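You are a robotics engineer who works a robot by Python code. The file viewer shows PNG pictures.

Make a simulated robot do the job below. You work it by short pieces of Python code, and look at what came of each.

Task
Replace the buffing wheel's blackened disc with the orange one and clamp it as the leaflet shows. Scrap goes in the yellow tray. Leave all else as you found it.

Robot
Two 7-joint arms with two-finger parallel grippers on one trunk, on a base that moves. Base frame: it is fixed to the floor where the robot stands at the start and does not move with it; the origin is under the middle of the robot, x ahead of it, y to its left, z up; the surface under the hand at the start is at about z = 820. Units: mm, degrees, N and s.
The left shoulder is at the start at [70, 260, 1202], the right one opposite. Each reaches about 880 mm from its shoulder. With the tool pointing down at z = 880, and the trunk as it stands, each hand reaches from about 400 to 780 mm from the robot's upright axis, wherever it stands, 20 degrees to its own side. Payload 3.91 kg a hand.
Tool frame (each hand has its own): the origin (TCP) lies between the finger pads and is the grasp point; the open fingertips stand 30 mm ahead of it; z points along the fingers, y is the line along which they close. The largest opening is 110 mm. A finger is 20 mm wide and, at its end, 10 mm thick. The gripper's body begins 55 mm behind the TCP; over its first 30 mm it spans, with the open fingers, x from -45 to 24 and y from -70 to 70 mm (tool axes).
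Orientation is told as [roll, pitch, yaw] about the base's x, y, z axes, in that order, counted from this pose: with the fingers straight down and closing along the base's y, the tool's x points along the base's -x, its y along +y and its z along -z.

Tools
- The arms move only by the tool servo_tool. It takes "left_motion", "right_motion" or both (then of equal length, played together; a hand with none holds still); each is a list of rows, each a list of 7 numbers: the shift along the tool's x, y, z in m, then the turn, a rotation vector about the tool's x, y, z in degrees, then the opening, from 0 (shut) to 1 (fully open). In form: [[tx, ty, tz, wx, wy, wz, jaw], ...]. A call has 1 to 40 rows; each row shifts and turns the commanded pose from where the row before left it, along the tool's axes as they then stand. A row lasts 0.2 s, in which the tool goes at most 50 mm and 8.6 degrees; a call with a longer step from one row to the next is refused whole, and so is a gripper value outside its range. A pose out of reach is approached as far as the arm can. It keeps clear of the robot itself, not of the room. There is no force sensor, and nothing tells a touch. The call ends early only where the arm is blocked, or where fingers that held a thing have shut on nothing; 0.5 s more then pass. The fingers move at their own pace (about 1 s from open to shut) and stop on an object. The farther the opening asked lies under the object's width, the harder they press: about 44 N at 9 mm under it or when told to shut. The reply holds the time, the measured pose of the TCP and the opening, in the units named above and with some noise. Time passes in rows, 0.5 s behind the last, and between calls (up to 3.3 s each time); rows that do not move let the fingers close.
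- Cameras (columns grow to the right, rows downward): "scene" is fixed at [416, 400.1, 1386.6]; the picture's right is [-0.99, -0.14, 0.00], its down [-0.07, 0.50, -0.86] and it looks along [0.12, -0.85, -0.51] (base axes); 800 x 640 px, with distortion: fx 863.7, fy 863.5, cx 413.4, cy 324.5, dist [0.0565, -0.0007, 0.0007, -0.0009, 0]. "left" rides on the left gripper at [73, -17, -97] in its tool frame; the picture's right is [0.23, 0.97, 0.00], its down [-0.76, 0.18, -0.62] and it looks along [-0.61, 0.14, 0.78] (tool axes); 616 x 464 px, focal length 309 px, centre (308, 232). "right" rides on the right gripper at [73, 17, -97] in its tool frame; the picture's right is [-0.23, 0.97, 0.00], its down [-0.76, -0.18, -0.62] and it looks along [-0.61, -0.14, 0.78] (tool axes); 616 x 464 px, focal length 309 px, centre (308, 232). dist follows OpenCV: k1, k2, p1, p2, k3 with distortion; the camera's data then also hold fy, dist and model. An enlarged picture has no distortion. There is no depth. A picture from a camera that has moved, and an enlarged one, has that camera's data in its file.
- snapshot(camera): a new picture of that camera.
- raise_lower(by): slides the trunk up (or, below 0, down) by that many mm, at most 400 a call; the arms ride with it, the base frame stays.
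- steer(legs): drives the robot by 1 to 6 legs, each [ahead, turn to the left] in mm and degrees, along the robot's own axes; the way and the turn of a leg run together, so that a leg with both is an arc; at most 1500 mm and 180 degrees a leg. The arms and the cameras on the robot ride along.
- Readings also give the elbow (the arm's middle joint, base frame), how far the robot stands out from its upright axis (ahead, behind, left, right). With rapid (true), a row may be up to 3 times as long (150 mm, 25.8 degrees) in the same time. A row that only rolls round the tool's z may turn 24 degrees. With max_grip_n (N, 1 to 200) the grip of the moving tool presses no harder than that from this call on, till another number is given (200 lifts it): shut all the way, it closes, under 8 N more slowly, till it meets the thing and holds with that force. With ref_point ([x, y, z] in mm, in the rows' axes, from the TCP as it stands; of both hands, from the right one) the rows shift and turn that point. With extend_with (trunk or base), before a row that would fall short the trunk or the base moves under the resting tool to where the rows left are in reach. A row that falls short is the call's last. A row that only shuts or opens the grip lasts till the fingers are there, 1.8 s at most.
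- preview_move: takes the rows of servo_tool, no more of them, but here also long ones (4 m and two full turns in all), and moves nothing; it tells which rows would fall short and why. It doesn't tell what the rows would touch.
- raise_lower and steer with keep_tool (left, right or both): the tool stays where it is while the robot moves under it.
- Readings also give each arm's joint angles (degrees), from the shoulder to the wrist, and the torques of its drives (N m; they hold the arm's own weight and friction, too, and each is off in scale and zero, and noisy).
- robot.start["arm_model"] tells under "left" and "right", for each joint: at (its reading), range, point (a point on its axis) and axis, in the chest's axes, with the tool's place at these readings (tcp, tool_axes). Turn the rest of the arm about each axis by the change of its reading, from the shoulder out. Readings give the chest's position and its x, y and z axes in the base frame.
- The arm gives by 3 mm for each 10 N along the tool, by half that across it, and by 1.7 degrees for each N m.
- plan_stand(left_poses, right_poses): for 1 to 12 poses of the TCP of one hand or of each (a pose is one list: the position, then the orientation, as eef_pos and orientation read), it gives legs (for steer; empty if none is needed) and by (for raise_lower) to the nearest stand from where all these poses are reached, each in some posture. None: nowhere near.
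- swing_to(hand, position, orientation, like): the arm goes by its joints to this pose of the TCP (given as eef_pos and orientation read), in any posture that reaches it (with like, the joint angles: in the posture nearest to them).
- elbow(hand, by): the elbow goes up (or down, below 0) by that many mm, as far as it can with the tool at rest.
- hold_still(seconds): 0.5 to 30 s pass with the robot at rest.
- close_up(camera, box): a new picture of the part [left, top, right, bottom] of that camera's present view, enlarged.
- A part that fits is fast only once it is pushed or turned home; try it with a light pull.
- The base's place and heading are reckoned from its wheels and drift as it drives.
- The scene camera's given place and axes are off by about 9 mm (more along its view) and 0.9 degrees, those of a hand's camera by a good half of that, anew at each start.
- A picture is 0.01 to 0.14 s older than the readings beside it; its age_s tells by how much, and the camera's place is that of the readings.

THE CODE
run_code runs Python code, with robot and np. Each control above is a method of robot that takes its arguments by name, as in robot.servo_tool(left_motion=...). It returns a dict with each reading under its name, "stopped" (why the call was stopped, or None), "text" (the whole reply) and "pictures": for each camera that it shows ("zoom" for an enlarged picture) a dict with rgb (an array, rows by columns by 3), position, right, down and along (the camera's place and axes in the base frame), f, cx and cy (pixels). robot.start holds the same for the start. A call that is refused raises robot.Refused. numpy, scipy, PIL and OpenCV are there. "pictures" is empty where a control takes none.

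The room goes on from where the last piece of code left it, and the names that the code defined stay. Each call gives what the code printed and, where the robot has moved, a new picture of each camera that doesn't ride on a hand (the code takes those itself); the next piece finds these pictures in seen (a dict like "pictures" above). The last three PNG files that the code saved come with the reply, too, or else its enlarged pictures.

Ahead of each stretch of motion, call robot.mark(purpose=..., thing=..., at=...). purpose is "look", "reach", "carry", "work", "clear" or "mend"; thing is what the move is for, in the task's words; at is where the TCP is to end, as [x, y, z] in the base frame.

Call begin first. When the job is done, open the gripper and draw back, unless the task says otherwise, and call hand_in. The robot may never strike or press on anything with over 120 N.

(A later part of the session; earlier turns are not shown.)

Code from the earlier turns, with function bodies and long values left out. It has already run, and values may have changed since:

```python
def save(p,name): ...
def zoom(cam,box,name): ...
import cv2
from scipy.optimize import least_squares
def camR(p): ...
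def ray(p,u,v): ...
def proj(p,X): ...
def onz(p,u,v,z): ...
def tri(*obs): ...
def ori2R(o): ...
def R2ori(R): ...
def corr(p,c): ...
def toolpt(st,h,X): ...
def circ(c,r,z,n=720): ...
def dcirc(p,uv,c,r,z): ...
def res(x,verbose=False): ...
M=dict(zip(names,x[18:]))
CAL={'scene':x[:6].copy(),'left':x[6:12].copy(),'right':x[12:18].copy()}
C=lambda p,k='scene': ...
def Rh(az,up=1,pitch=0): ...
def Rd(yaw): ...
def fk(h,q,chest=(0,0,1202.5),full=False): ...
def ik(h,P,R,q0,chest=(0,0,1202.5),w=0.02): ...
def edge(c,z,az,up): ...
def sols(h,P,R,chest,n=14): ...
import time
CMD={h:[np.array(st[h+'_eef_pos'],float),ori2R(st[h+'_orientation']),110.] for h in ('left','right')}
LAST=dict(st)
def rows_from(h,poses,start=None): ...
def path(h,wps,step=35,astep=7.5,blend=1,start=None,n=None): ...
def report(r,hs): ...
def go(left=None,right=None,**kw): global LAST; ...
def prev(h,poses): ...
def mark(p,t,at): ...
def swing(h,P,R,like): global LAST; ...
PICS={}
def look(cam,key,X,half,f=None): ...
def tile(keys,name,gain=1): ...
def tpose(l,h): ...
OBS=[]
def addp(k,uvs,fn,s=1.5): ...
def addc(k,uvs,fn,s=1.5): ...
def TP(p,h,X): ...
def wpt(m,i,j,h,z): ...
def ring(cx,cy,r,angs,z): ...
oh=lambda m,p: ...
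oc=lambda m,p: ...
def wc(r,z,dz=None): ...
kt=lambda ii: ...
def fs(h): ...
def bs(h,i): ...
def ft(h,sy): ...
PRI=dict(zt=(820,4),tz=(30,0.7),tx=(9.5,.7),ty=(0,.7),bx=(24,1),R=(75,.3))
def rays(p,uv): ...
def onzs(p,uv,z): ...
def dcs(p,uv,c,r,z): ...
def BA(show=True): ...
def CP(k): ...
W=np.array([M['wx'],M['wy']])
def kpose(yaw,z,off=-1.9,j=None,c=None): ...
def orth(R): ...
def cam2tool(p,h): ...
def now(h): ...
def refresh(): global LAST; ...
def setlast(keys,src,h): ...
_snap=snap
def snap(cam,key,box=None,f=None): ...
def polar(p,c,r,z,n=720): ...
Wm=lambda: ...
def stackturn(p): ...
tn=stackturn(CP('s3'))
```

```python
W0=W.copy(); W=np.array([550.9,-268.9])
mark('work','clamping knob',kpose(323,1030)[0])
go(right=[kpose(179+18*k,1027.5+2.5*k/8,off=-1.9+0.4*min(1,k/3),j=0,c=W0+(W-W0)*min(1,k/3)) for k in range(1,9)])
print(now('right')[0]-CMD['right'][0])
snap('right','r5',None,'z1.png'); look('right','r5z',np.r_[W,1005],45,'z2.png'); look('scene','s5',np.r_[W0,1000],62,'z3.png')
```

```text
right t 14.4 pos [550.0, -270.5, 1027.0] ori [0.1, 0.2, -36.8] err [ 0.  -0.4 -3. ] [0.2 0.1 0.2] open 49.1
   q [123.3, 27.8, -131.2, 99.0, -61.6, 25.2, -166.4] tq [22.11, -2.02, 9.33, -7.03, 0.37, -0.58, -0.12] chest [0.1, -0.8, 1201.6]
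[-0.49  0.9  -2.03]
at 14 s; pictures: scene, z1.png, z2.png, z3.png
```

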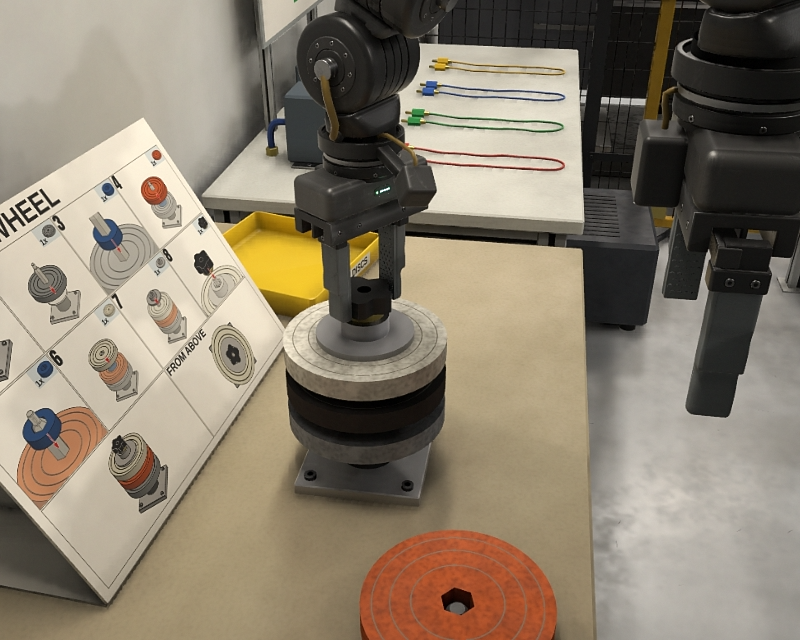

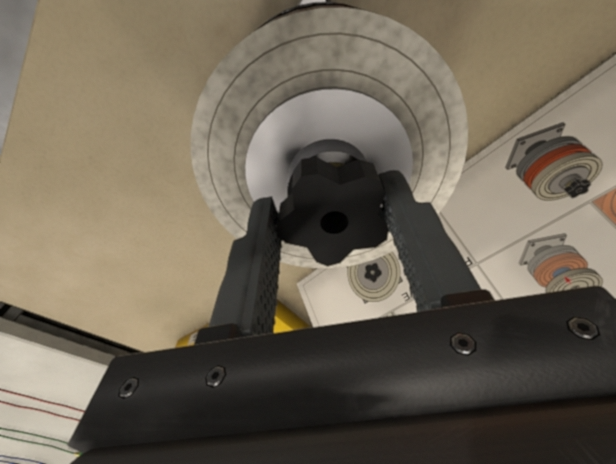

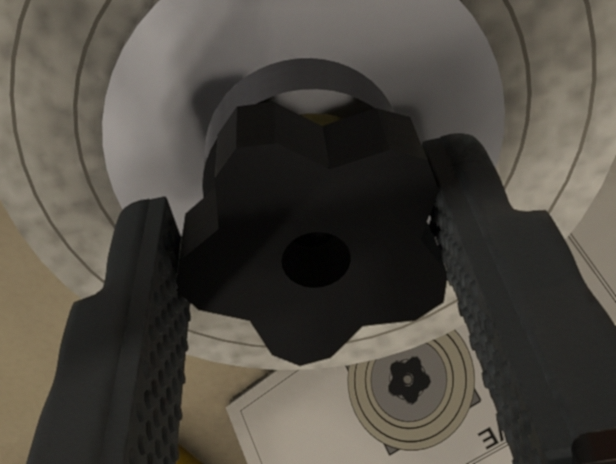

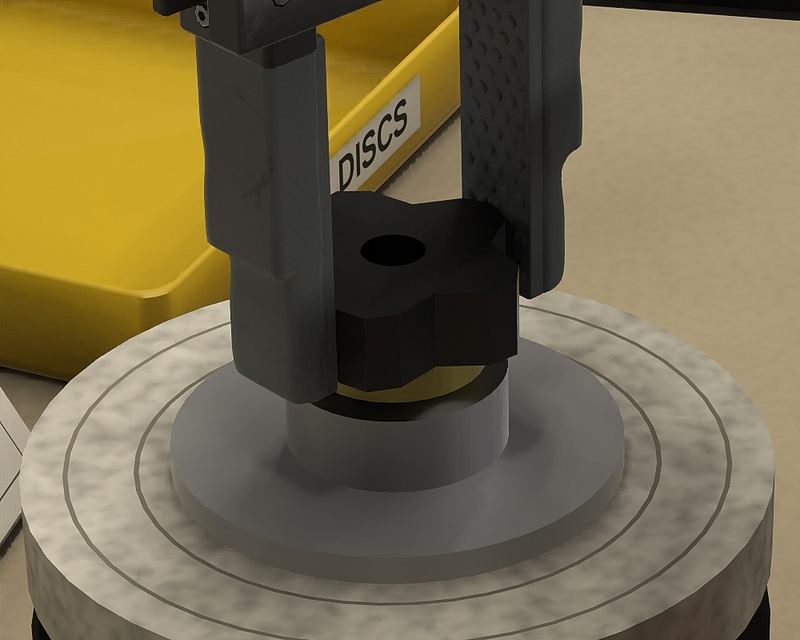

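```python
def zaxis(k,uv,c=None):
    c=Wm() if c is None else c; o,d=ray(CP(k),*uv); t=((c-o[:2])@d[:2])/(d[:2]@d[:2]); return o+t*d
print(zaxis('z6',(395,179)),zaxis('s5',(393,250)))
def rewind(y0,y1,z,off,j=66):
    P0=CMD['right'][0].copy(); P1=kpose(y1,z,off)[0]; n=int(np.ceil(abs(y1-y0)/23.5))
    return [(P0,Rd(y0),j)]+[(P0+(P1-P0)*k/n,Rd(y0+(y1-y0)*k/n),j) for k in range(1,n+1)]+[(P1,Rd(y1),j),(P1,Rd(y1),0)]
def stroke(y0,y1,z0,z1,off,da=18):
    n=int(np.ceil(abs(y1-y0)/da-1e-6)); return [kpose(y0+(y1-y0)*k/n,z0+(z1-z0)*k/n,off,0) for k in range(1,n+1)]
mark('work','clamping knob',kpose(323,1031.5,1.5)[0])
go(right=rewind(323,-1,1027.5,1.5)+stroke(-1,323,1027.5,1031.5,1.5))
print(now('right')[0]-CMD['right'][0])
look('right','r6z',np.r_[W,1005],45,'z2.png'); look('scene','s6',np.r_[W0,1000],62,'z3.png')
```

```text
[ 550.55 -267.74 1014.52] [ 550.57 -267.74 1016.02]
right t 22.8 pos [553.3, -267.7, 1028.5] ori [-0.2, -0.3, -36.7] err [ 1.5  0.  -3. ] [-0.34 -0.12  0.3 ] open 49.1
   q [122.5, 27.7, -129.6, 98.4, -63.2, 24.6, -166.7] tq [23.06, -3.52, 8.75, -5.74, 0.09, -0.23, 0.03] chest [0.7, -0.7, 1202.5]
[ 1.07  0.7  -3.65]
at 23 s; pictures: scene, z2.png, z3.png
```

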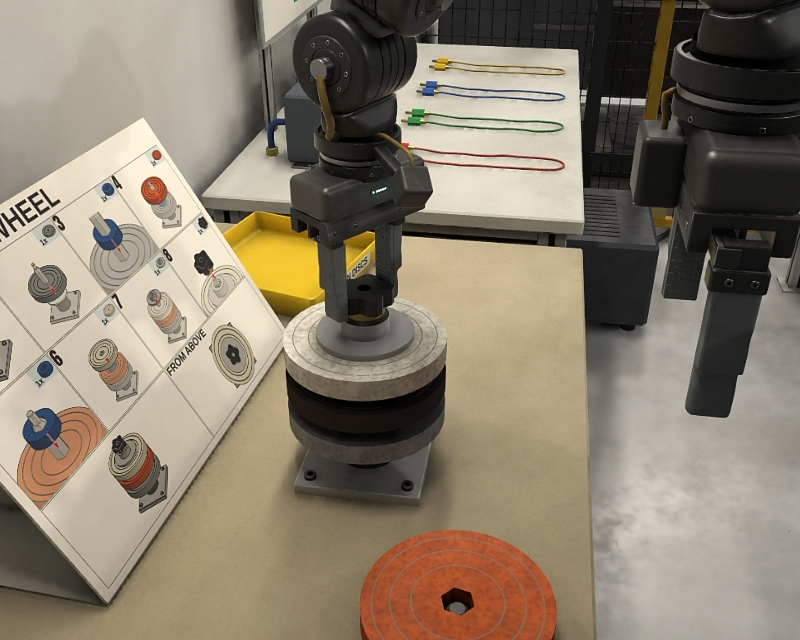

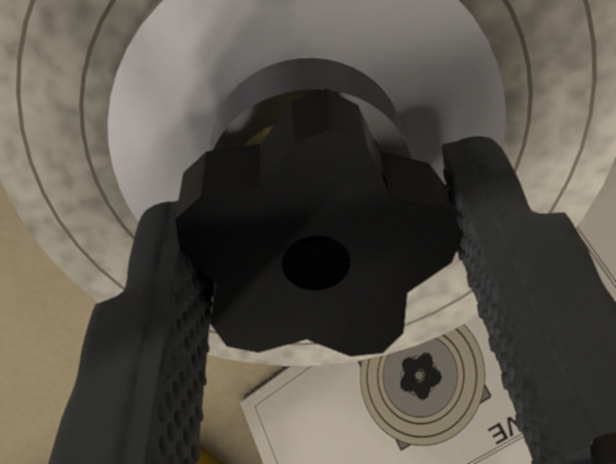

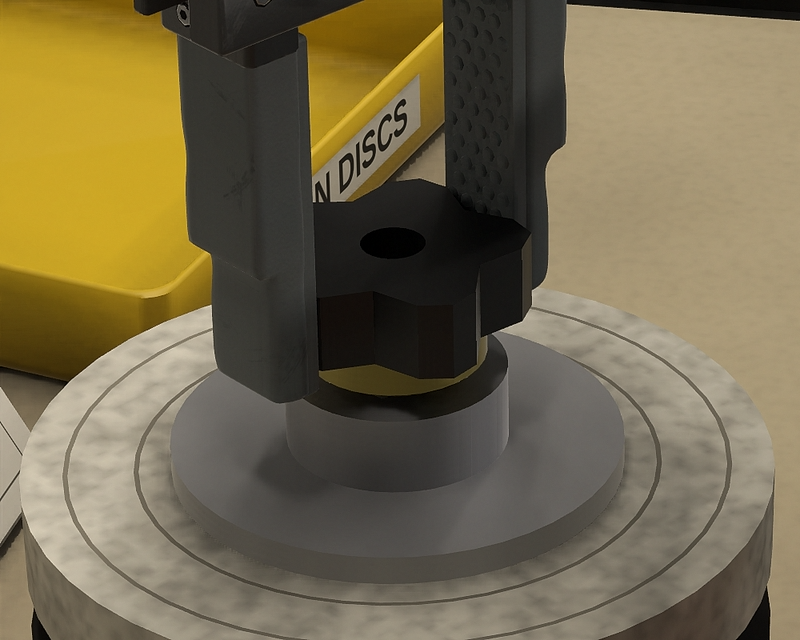

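```python
print(zaxis('s6',(393,242.5)))
W=np.array([551.1,-268.5])
mark('work','clamping knob',kpose(323,1033,-1.8)[0])
go(right=rewind(323,-1,1029.2,-1.8)+stroke(-1,323,1029.2,1033,-1.8))
print(now('right')[0]-CMD['right'][0])
look('right','r7z',np.r_[W,1005],45,'z2.png'); look('scene','s7',np.r_[W0,1000],62,'z3.png')
```

```text
[ 550.53 -267.75 1017.66]
right t 31.6 pos [550.5, -270.7, 1029.7] ori [-0.3, -0.2, -36.7] err [ 0.48 -0.76 -3.3 ] [-0.36  0.02  0.3 ] open 49.3
   q [122.1, 28.4, -128.7, 98.5, -64.4, 24.4, -167.3] tq [21.03, -4.11, 8.92, -5.45, 0.43, -0.38, -0.04] chest [0.3, -1.0, 1202.8]
[ 1.43  1.04 -4.02]
at 32 s; pictures: scene, z2.png, z3.png
```

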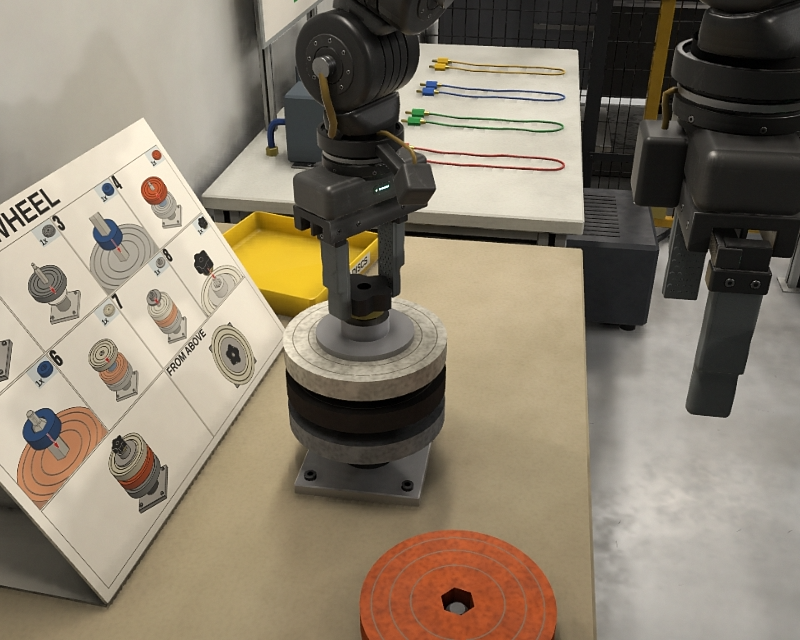

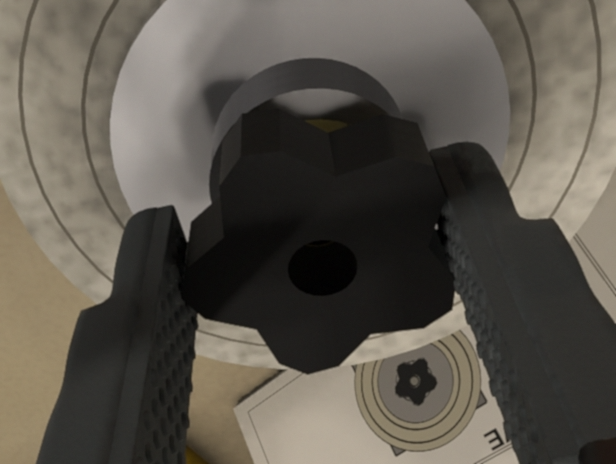

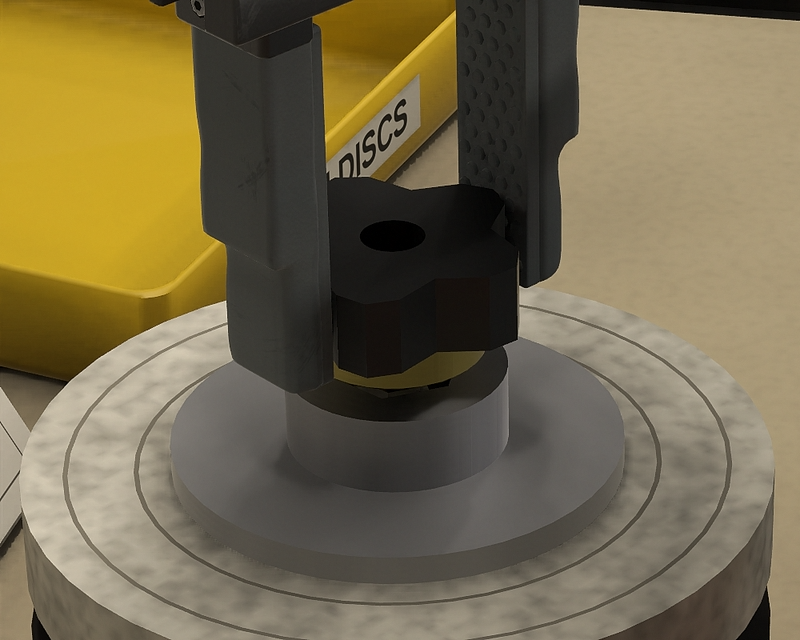

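```python
print(zaxis('s7',(392.5,235.5)))
mark('work','clamping knob',kpose(323,1034.5,1.8)[0])
go(right=rewind(323,-1,1030.8,1.8)+stroke(-1,323,1030.8,1034.5,1.8))
print(now('right')[0]-CMD['right'][0])
look('right','r8z',np.r_[W,1005],45,'z2.png'); look('scene','s8',np.r_[W0,1000],62,'z3.png')
```

```text
[ 550.58 -267.74 1019.19]
right t 39.9 pos [551.9, -268.3, 1030.1] ori [-0.3, -0.2, -36.8] err [-0.28 -1.24 -4.4 ] [-0.36  0.02  0.2 ] open 49.0
   q [123.1, 27.2, -130.8, 98.2, -62.3, 25.3, -166.5] tq [21.29, -3.13, 9.1, -4.62, 0.35, -0.09, -0.06] chest [0.6, -0.8, 1203.0]
[-0.14  0.26 -4.77]
at 40 s; pictures: scene, z2.png, z3.png
```

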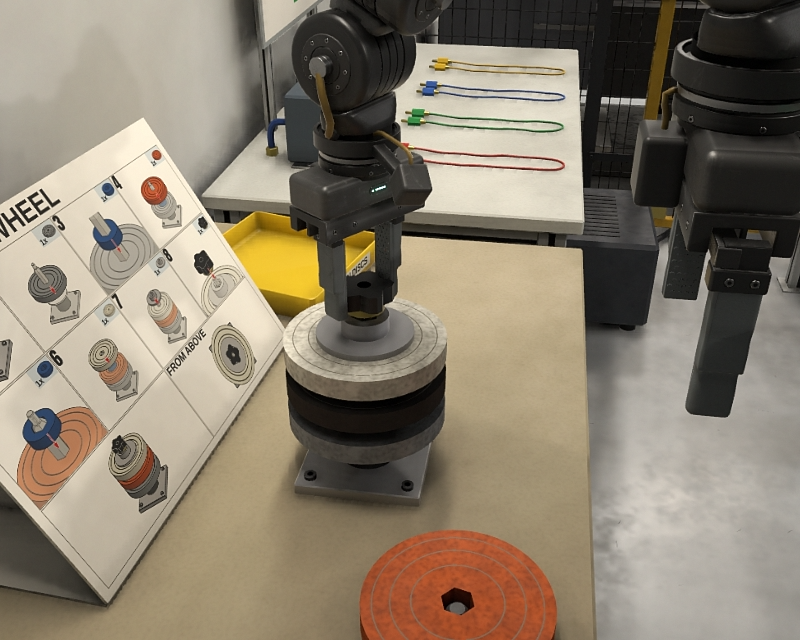

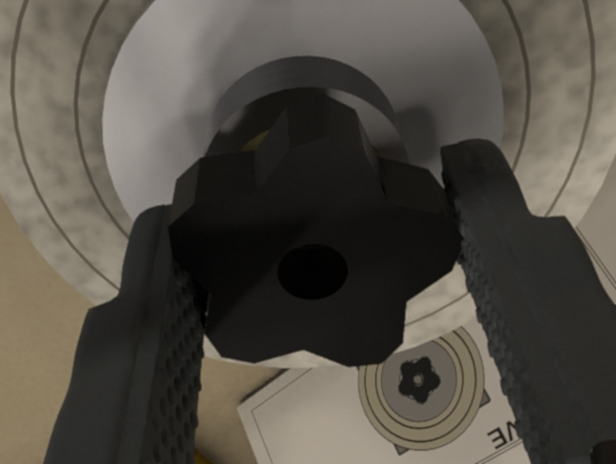

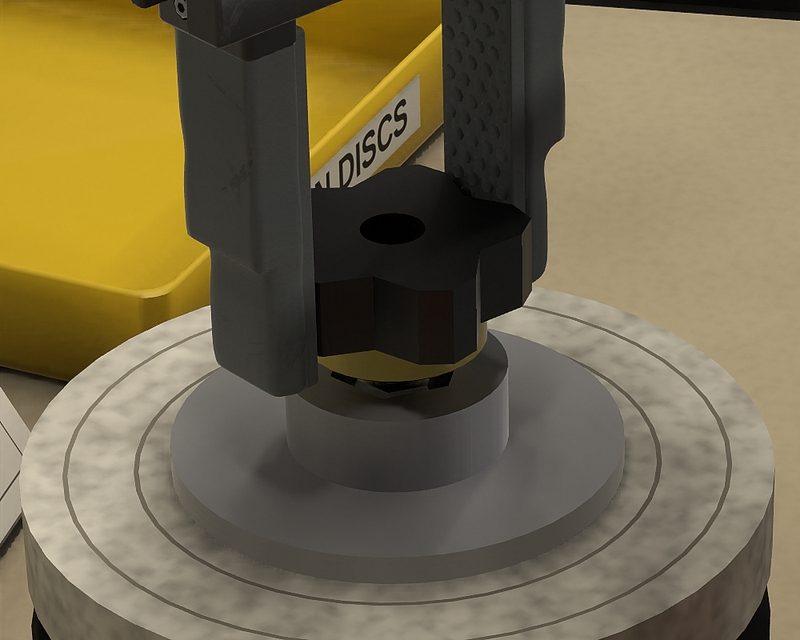

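```python
print(zaxis('s8',(392.5,228.5)))
mark('work','clamping knob',kpose(323,1037,-1.8)[0])
go(right=rewind(323,-1,1033,-1.8))
print(now('right')[0]-CMD['right'][0])
go(right=stroke(-1,323,1033,1037.5,-1.8))
print(now('right')[0]-CMD['right'][0])
look('right','r9z',np.r_[W,1005],45,'z2.png'); look('scene','s9',np.r_[W0,1000],62,'z3.png')
```

```text
[ 550.53 -267.75 1020.72]
right t 44.7 pos [551.1, -269.9, 1030.9] ori [-0.2, 0.0, -0.9] err [ 0.03  0.4  -2.1 ] [-0.2  0.   0.1] open 49.0
   q [117.9, 30.6, -120.3, 96.9, -72.2, 21.7, 154.2] tq [18.41, -2.41, 7.82, -3.69, -0.08, -0.1, 0.01] chest [0.2, -0.2, 1202.5]
[ 1.4  -0.45 -2.37]
right t 48.8 pos [551.1, -271.4, 1035.2] ori [0.0, 0.1, -36.9] err [ 1.08 -1.46 -2.3 ] [0.06 0.08 0.1 ] open 49.0
   q [123.4, 27.9, -130.1, 98.5, -63.2, 25.6, -166.9] tq [18.8, -3.0, 7.91, -4.28, 0.12, 0.04, 0.05] chest [0.6, -0.3, 1203.0]
[ 0.36  1.13 -2.74]
at 49 s; pictures: scene, z2.png, z3.png
```

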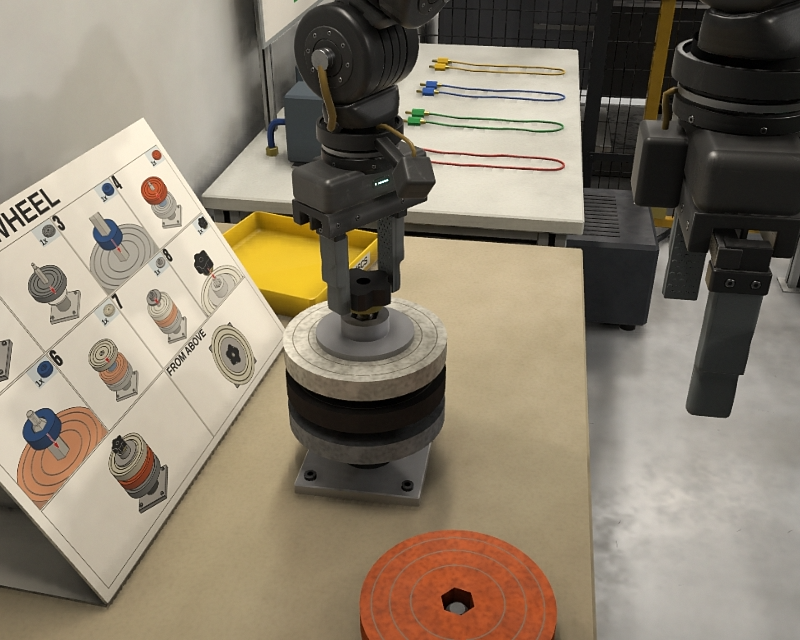

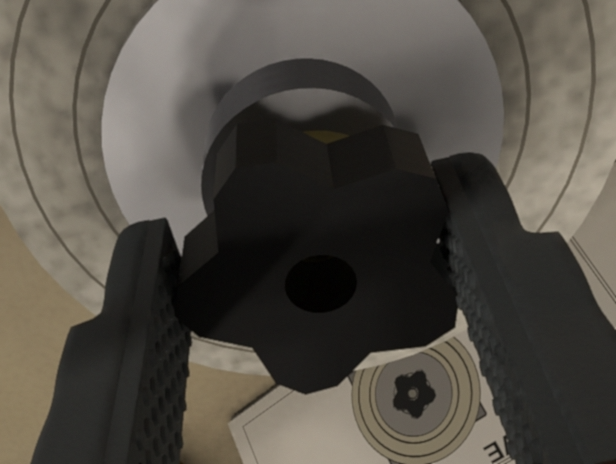

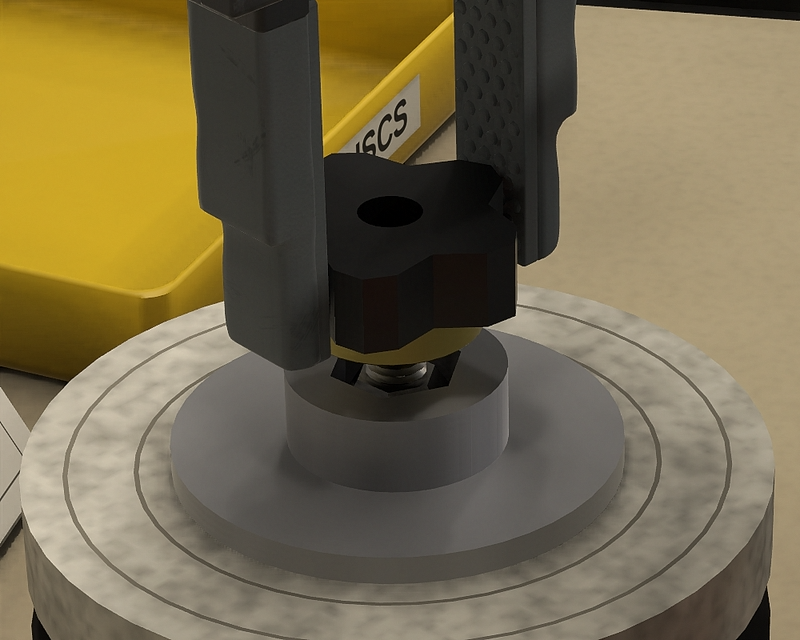

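```python
print(zaxis('s9',(390,211)))
CMD['right'][0]=CMD['right'][0]+[0.6,-0.1,-2.4]
KNOB_OFF=CMD['right'][0].copy()   # TCP with the knob free over the stud, yaw 323
PK=np.array([425.,-570]); R=Rd(323); p=KNOB_OFF
pp=path('right',[(p+[0,0,18],R,0,9),(p+[0,0,40],R,0,25),([470,-440,1040],Rd(315),0),(np.r_[PK,900],Rd(305),0),(np.r_[PK,865],Rd(305),0,20),(np.r_[PK,854.5],Rd(305),0,5)],step=42)
r=prev('right',pp)
if 'every row' in r['text']:
    mark('carry','clamping knob',pp[-1][0]); go(right=pp); print(now('right')[0]-CMD['right'][0])
    look('scene','s10k',np.r_[PK,850],70,'z1.png'); look('right','r10k',np.r_[PK,835],45,'z2.png'); look('scene','s10',np.r_[W0,990],40,'z3.png')
```

```text
[ 550.89 -267.67 1024.54]
right hand would fall short: row 7, 8, 9, 10, 11, 12 (row 7: joint 3, 7 at its end (1 is at the shoulder); short by 10.0 mm and 0.0 degrees; another posture of the arm reaches the last pose; with extend_with the robot looks for a place from which the rows are in reach)
at 49 s; pictures: scene
```

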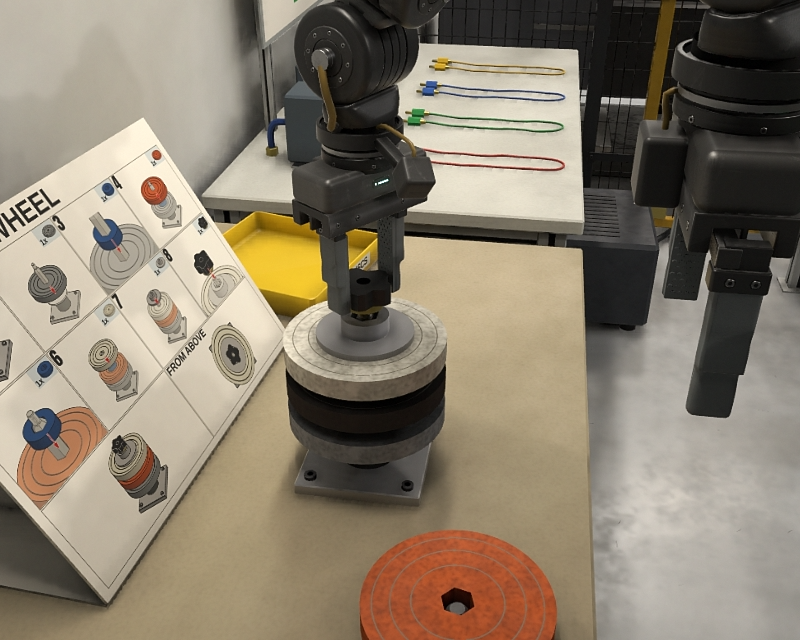

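```python
pp=path('right',[(p+[0,0,18],R,0,9),(p+[0,0,40],Rd(316),0,25),([470,-440,1020],Rd(275),0),(np.r_[PK,900],Rd(250),0),(np.r_[PK,865],Rd(250),0,20),(np.r_[PK,854.5],Rd(250),0,5)],step=42)
r=prev('right',pp)
if 'every row' in r['text']:
    mark('carry','clamping knob',pp[-1][0]); go(right=pp); print(now('right')[0]-CMD['right'][0])
    look('scene','s10k',np.r_[PK,850],70,'z1.png'); look('right','r10k',np.r_[PK,835],45,'z2.png'); look('scene','s10',np.r_[W0,990],40,'z3.png')
```

```text
every row is in reach
right t 52.8 pos [425.7, -571.1, 854.7] ori [0.1, 0.0, -109.8] err [ 0.7 -1.1  0.2] [-0.03 -0.09  0.2 ] open 49.0
   q [102.0, 71.7, -124.9, 93.7, -66.3, 2.1, -138.9] tq [11.15, -5.03, 7.98, -0.83, -0.03, 0.22, -0.07] chest [-0.1, -0.4, 1201.3]
[ 2.88 -0.46 -0.81]
at 53 s; pictures: scene, z1.png, z2.png, z3.png
```

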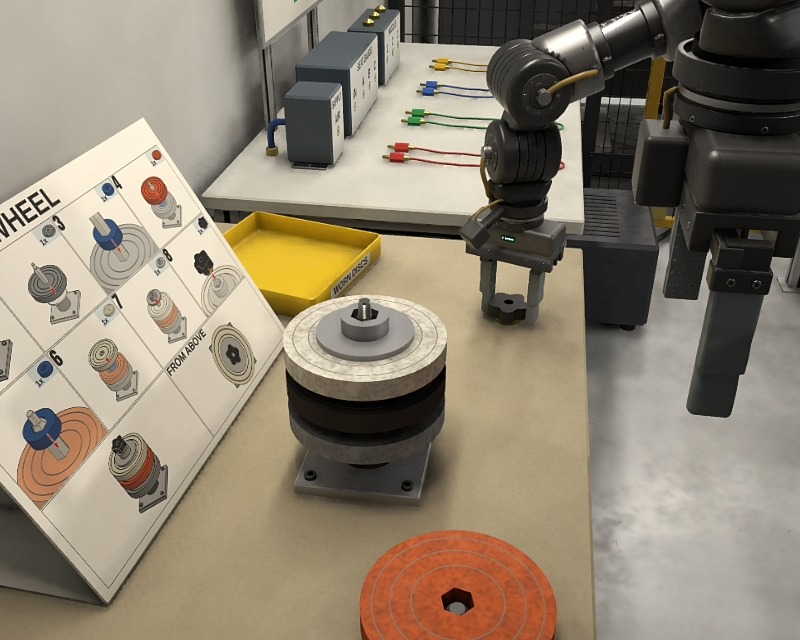

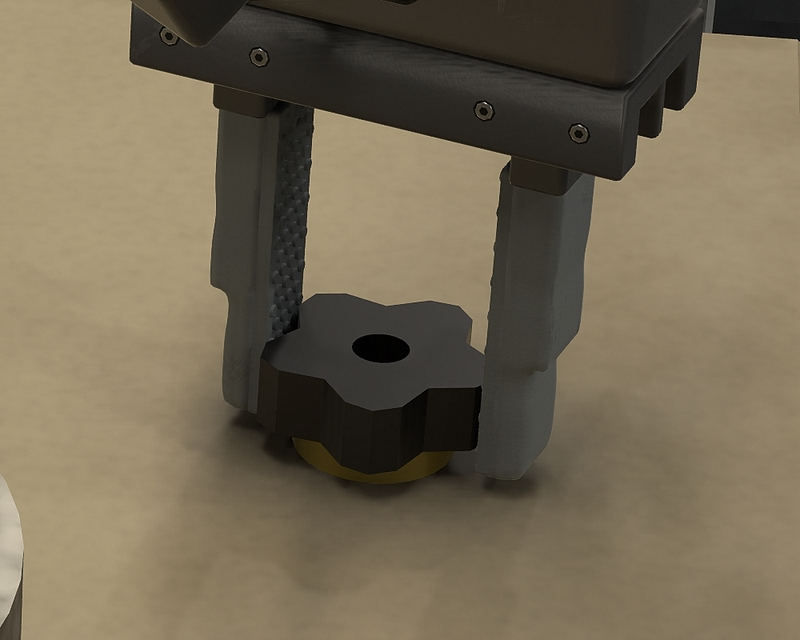

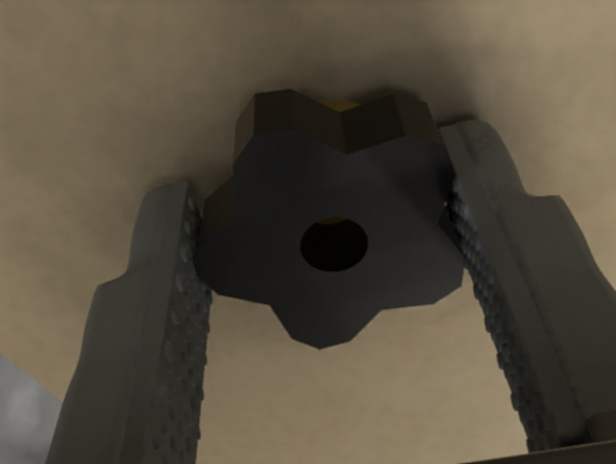

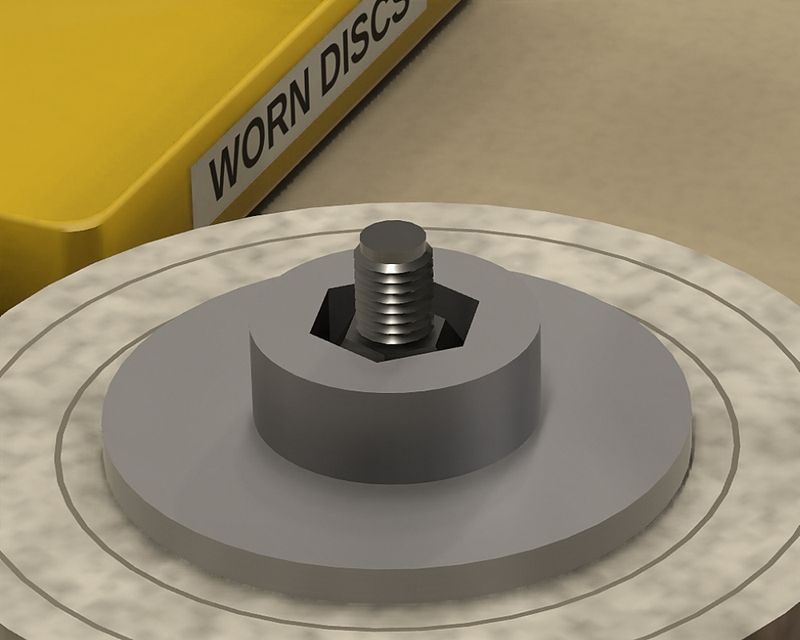

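```python
KNOB_PARK=CMD['right'][0].copy()
X=onzs(CP('s10'),[(328,288),(310,333),(381,362),(464,346),(479,301)],M['zh'])[:,:2]-Wm(); print(np.hypot(*X.T),np.degrees(np.arctan2(X[:,1],X[:,0])),zaxis('s10',(393,238)))
W=np.array([550.8,-268.2]); p=KNOB_PARK
mark('clear','clamping knob',p+[0,0,40])
go(right=[(p,Rd(250),68)]+path('right',[(p+[0,0,40],Rd(250),68)],start=(p,Rd(250),68),step=20))
look('scene','s11k',np.r_[PK,850],70,'z1.png'); look('right','r11k',np.r_[PK,835],45); snap('right','r11')
pp=path('right',[([470,-440,1020],Rd(225),66),([535,-295,1065],Rd(203),66),(np.r_[W,1055],Rd(200),66),(np.r_[W,1007.5],Rd(200),66,20)],step=42)
r=prev('right',pp)
if 'every row' in r['text']:
    mark('reach','flange',pp[-1][0]); go(right=pp); print(now('right')[0]-CMD['right'][0])
    look('right','r12',np.r_[W,985],50,'z2.png'); look('scene','s12',np.r_[W0,1000],62,'z3.png')
```

```text
[13.8  13.38 13.12 13.56 13.35] [ -31.1    28.56   91.8   150.09 -150.21] [ 550.64 -267.72 1004.35]
right t 54.1 pos [425.5, -571.5, 893.8] ori [0.1, 0.0, -109.8] err [ 0.5 -1.5 -0.7] [-0.03 -0.09  0.2 ] open 68.3
   q [107.2, 73.2, -122.6, 95.6, -73.4, 3.1, -138.8] tq [12.06, -5.71, 8.97, -0.69, -0.02, -0.05, 0.08] chest [0.4, -0.6, 1201.2]
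every row is in reach
right t 57.1 pos [549.4, -268.5, 1007.1] ori [0.0, 0.1, -159.8] err [-1.4 -0.3 -0.4] [ 0.03 -0.09  0.2 ] open 65.1
   q [116.1, 30.4, -121.8, 97.6, -69.3, 19.8, -45.5] tq [19.27, -2.28, 8.79, -2.93, -0.01, -0.1, 0.07] chest [0.1, -0.3, 1201.4]
[ 0.26 -0.62 -1.62]
at 57 s; pictures: scene, z1.png, z2.png, z3.png
```

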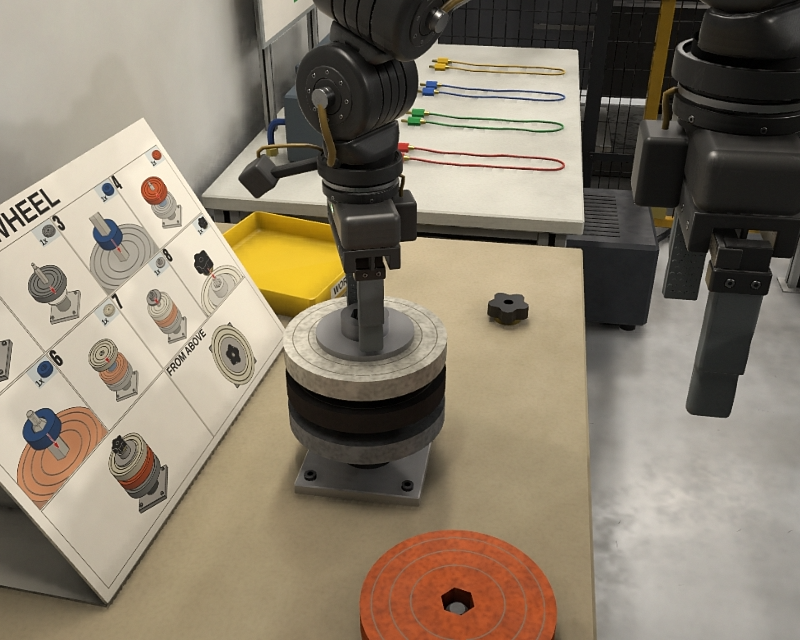

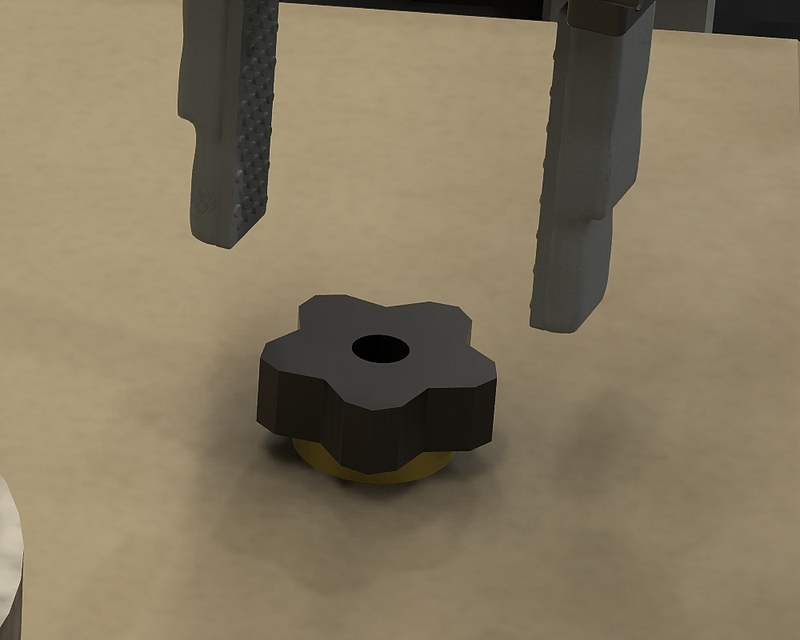

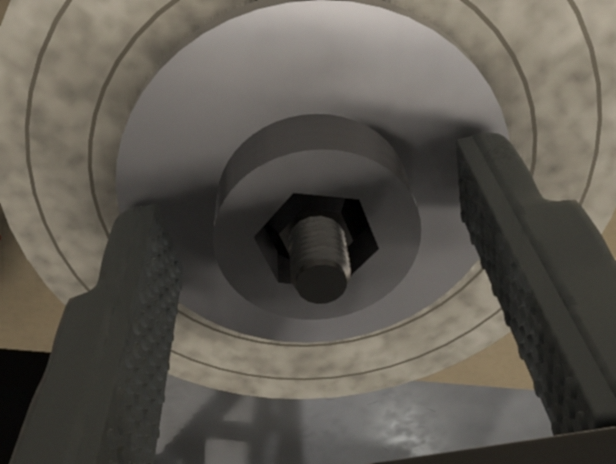

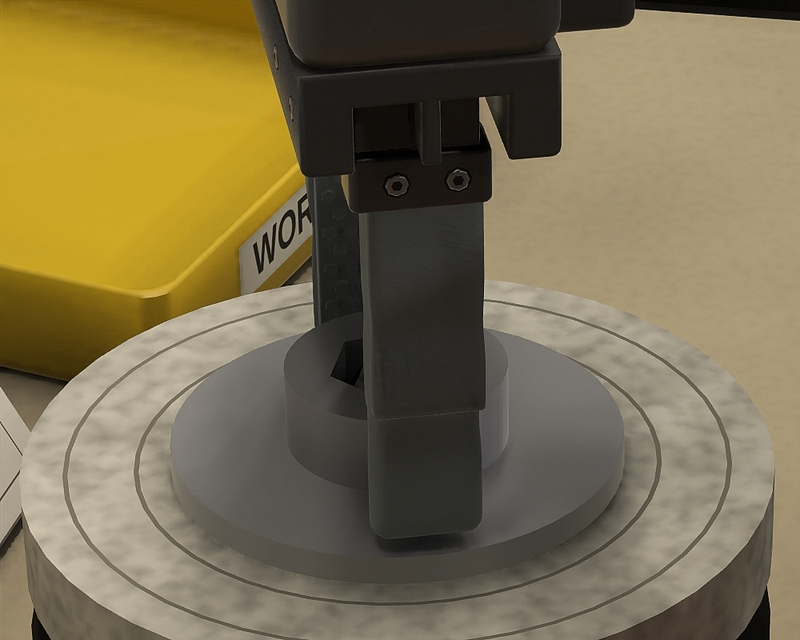

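```python
def shifted(p,dl,dr):
    q=dict(p); l=dict(p['last']); l['left_eef_pos']=np.array(l['left_eef_pos'])+dl; l['right_eef_pos']=np.array(l['right_eef_pos'])+dr; q['last']=l
    if p['cam']!='scene': q['position']=p['position']+(dl if p['cam']=='left' else dr)
    return q
NU={}
def BA(show=True):
    nm=list(M); cams=['scene','left','right']; keys=sorted({o[1] for o in OBS})
    gid=lambda k,h:(h,)+tuple(np.round(PICS[k]['last'][h+'_eef_pos'],1))
    gs=sorted({gid(k,h) for k in keys for h in ('left','right')}); n0=18+len(nm); gi={g:n0+3*i for i,g in enumerate(gs)}
    def f(x,parts=False):
        m=dict(zip(nm,x[18:n0])); ch={}; out=[]
        for k in keys:
            a,b=gi[gid(k,'left')],gi[gid(k,'right')]; i=cams.index(PICS[k]['cam']); ch[k]=corr(shifted(PICS[k],x[a:a+3],x[b:b+3]),x[6*i:6*i+6])
        for kind,k,uv,fn,s in OBS:
            p=ch[k]; out.append((proj(p,fn(m,p))-uv).ravel()/s if kind=='p' else dcs(p,uv,*fn(m,p))/s)
        if parts: return out
        return np.r_[np.concatenate(out),x[:18]/np.r_[5,5,8,.55,.55,.55,[5,5,5,.4,.4,.4]*2],[(m[k]-v)/s for k,(v,s) in PRI.items()],x[n0:]/0.7]
    s=least_squares(f,np.r_[np.concatenate([CAL[c] for c in cams]),[M[k] for k in nm],np.concatenate([NU.get(g,np.zeros(3)) for g in gs])],loss='soft_l1',f_scale=2,max_nfev=12); x=s.x
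    sd=np.sqrt(np.diag(np.linalg.pinv(s.jac.T@s.jac)))
    for i,c in enumerate(cams): CAL[c]=x[6*i:6*i+6].copy()
    for g in gs: NU[g]=x[gi[g]:gi[g]+3].copy()
    M.update(zip(nm,x[18:n0])); print(CAL); print('; '.join(f'{k} {v:.1f}±{e:.1f}' for k,v,e in zip(nm,x[18:],sd[18:])))
    print([(o[1],r.round(1).tolist()) for o,r in zip(OBS,f(x,True)) if np.abs(r).max()>1.8])
def CP(k):
    p=PICS[k]; d=[NU.get((h,)+tuple(np.round(p['last'][h+'_eef_pos'],1)),np.zeros(3)) for h in ('left','right')]
    return corr(shifted(p,*d),CAL[p['cam']])
M.update(ha=30.,zs=1004.3,pkx=427,pky=-571,pkz=844,pka=50.)
fh=lambda ii:(lambda m,p: ring(m['wx'],m['wy'],m['hr'],m['ha']+60*np.array(ii),m['zh']))
addp('s10',[(328,288),(310,333),(381,362),(464,346),(479,301)],fh([-1,0,1,2,3]),2); addp('s10',(393,238),lambda m,p:[m['wx'],m['wy'],m['zs']],2)
addp('r12',[(359,199),(293,193),(254,237),(279,284),(378,247)],fh([-1,0,1,2,4]),1.5); addp('r12',(321,284),lambda m,p:[m['wx'],m['wy'],m['zs']],1.5)
addc('r12',[(117,180),(320,1),(310,342)],wc('fr','zf')); addc('r12',[(310,399)],wc('R','zw')); addp('r12',(457,139),ft('right',1),2)
def fsm(h): return lambda m,p: TP(p,h,[[m['sx'],-m['sy']-(p['last'][h+'_opening']-110)/2,m['sz']],[-m['sx'],-m['sy']-(p['last'][h+'_opening']-110)/2,m['sz']]])
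addp('s12',[(397,186),(458,180)],fsm('right'),2); addp('s12',(292,108),bs('right',0),2); addp('s12',(276,57),bs('right',1),2)
addp('s4',[(302,63),(364,69)],fsm('right'),2)
for i,uv in enumerate([(168,35),(259,57),(484,111),(579,133)]): addp('s10k',uv,bs('right',3-i),2)
addp('s10k',(381,348),lambda m,p:[m['pkx'],m['pky'],m['pkz']],2); addp('r10k',(334.5,244),lambda m,p:[m['pkx'],m['pky'],m['pkz']],1.5)
addc('r4z',[(102,122),(504,95)],wc('fr','zf')); addc('r4z',[(320,362)],wc('R','zw')); addc('r5z',[(102,130),(504,105)],wc('fr','zf')); addc('r3z',[(106,130),(504,100)],wc('fr','zf'))
addp('r4',(170.5,253.5),lambda m,p:[m['ox'],m['oy'],m['oz']],0.8)
t0=time.time(); BA(); print(time.time()-t0)
for g,v in NU.items():
    if np.abs(v).max()>0.01: print(g[0],np.array(g[1:]),v)
print(tpose(CP('r12')['last'],'right')[0],CMD['right'][0])
```

```text
{'scene': array([ 6.32, -3.71,  8.  ,  0.78,  0.02,  0.38]), 'left': array([-2.38, -0.08,  1.82, -0.01, -0.16, -0.2 ]), 'right': array([-9.15, -6.72, -3.04, -0.17, -0.11, -0.59])}
wx 550.8±0.3; wy -268.5±0.3; pa -0.4±0.3; bh 47.0±0.4; zb 835.9±1.2; ph 59.5±0.4; zp 830.6±1.3; zt 820.9±1.5; ox 442.0±0.5; oy -68.6±0.5; oz 861.5±1.1; oa 1.7±0.5; hr 13.4±0.1; R 74.9±0.2; zw 967.7±1.0; th 20.0±0.7; fr 45.0±0.2; zf 973.7±1.0; sx 5.5±0.1; sy 70.6±0.9; sz -48.3±1.0; zk 1013.5±0.9; zbl 932.8±1.3; zg 897.9±1.4; hubr 22.1±0.3; zh 989.7±0.9; kr 26.9±0.1; ka 53.9±0.3; bx 23.5±0.2; b1 25.2±0.2; b2 46.0±0.2; bz -64.1±0.9; tx 9.5±0.3; ty 0.9±0.2; tz 29.7±0.7; t1x 669.3±1.3; t1y -517.7±2.0; t1z 855.7±1.9; ha 30.5±0.5; zs 1003.4±1.0; pkx 428.5±0.7; pky -570.4±1.0; pkz 843.3±1.3; pka 50.0±0.0
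[('zl3', [-0.5, 2.5])]
3.0111958980560303
left [ 314.2  -40.2 1152.3] [0.26 0.05 0.02]
right [ 427.9 -570.5  853.7] [-1.55 -0.22  0.49]
right [ 438.7 -457.8 1076.3] [ 0.83 -0.05  0.07]
right [ 549.5 -269.2 1028. ] [ 0.   -0.29 -0.21]
right [ 550.2 -264.  1110. ] [ 0.78  0.43 -0.07]
right [ 550.6 -269.3 1025.8] [ 0.58 -0.95 -0.14]
right [ 551.1 -268.8 1005.9] [0.04 1.06 0.92]
right [ 551.3 -269.8 1026.8] [-0.67 -0.62 -0.78]
right [ 552.1 -267.6 1026.5] [-0.54  0.78  0.04]
[ 551.1  -267.75 1006.8 ] [ 550.8 -268.2 1007.5]
at 57 s; pictures: none, as the robot has not moved
```

```python
FL_ON=CMD['right'][0].copy(); R=Rd(200); p=FL_ON; PF=np.array([440.,-465])
mark('carry','flange',np.r_[PF,859])
go(right=[(p,R,0)]+path('right',[(p+[0,0,24],R,0,8)],start=(p,R,0)))
look('right','r13',np.r_[W,1009],50,'z2.png'); look('scene','s13',np.r_[W0,1000],62,'z3.png')
```

```text
right t 59.0 pos [550.0, -266.6, 1031.3] ori [-0.1, 0.1, -159.8] err [-0.8  1.6 -0.2] [ 0.13 -0.06  0.2 ] open 42.8
   q [118.5, 30.2, -120.9, 97.3, -71.3, 22.3, -46.0] tq [19.53, -3.9, 8.29, -3.93, -0.09, 0.1, 0.01] chest [0.4, -0.4, 1201.4]
at 59 s; pictures: scene, z2.png, z3.png
```

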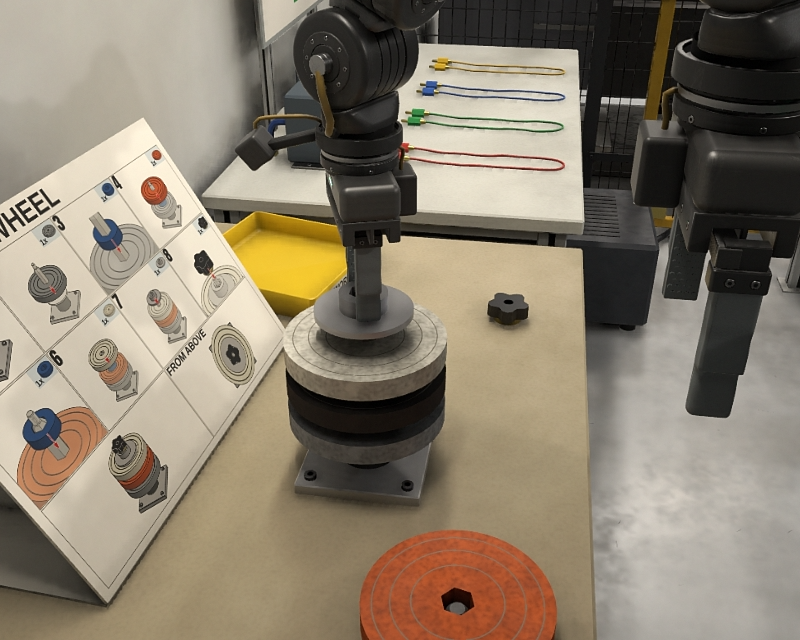

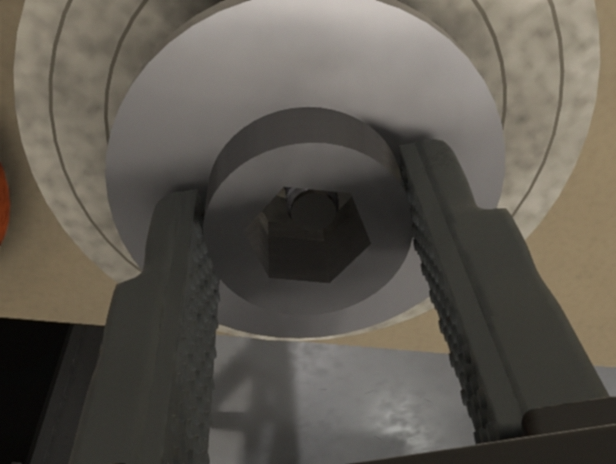

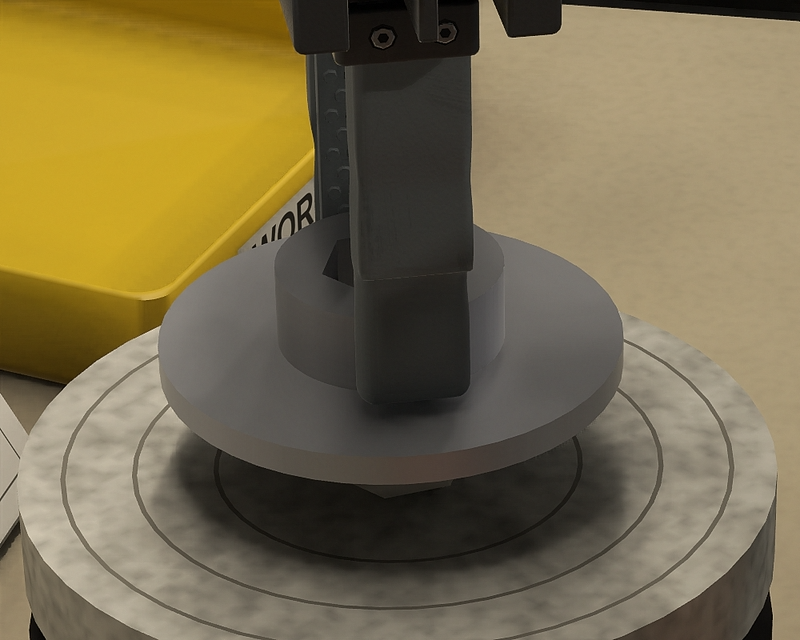

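```python
pp=path('right',[(p+[0,0,56],R,0,20),([480,-410,1040],R,0),(np.r_[PF,960],R,0),(np.r_[PF,900],R,0),(np.r_[PF,869],R,0,20),(np.r_[PF,859],R,0,5)],step=42)
r=prev('right',pp)
if 'every row' in r['text']:
    mark('carry','flange',pp[-1][0]); go(right=pp); print(now('right')[0]-CMD['right'][0])
    look('scene','s14',np.r_[PF,850],70,'z1.png'); look('right','r14',np.r_[PF,837],50,'z2.png')
ql=np.array(LAST['left_joint angles'])
for az in (-40,-50,-60):
  for up in (1,-1):
    P,Rr=edge(W,958,az,up)
    for q in sols('left',P,Rr,(0,0,1202),8): print(az,up,q.round(),fk('left',q,full=True)[2][3].round())
```

```text
every row is in reach
right t 62.0 pos [439.9, -465.4, 859.2] ori [-0.1, 0.1, -159.9] err [-0.1 -0.4  0.2] [ 0.13 -0.06  0.1 ] open 42.8
   q [101.9, 62.9, -124.7, 106.4, -65.3, -1.3, -68.5] tq [12.88, -3.66, 8.64, -0.48, -0.01, -0.05, 0.04] chest [0.3, -0.5, 1201.0]
[ 0.42 -0.33  0.15]
-40 1 [ 36.  -6. -86.  94.  44. -34. -73.] [290. 193. 901.]
-40 -1 [ 34.  -6. -84.  94.  42. -33. 106.] [282. 192. 895.]
-50 1 [ 40.   1. -82.  97.  26. -29. -60.] [314. 238. 913.]
-50 -1 [ 34.   0. -75.  97.  21. -28. 115.] [289. 231. 894.]
-60 1 [ 39.   5. -72.  95.   6. -19. -53.] [317. 262. 914.]
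-60 -1 [ 32.   2. -62.  95.  -3. -19. 120.] [285. 245. 890.]
at 62 s; pictures: scene, z1.png, z2.png
```

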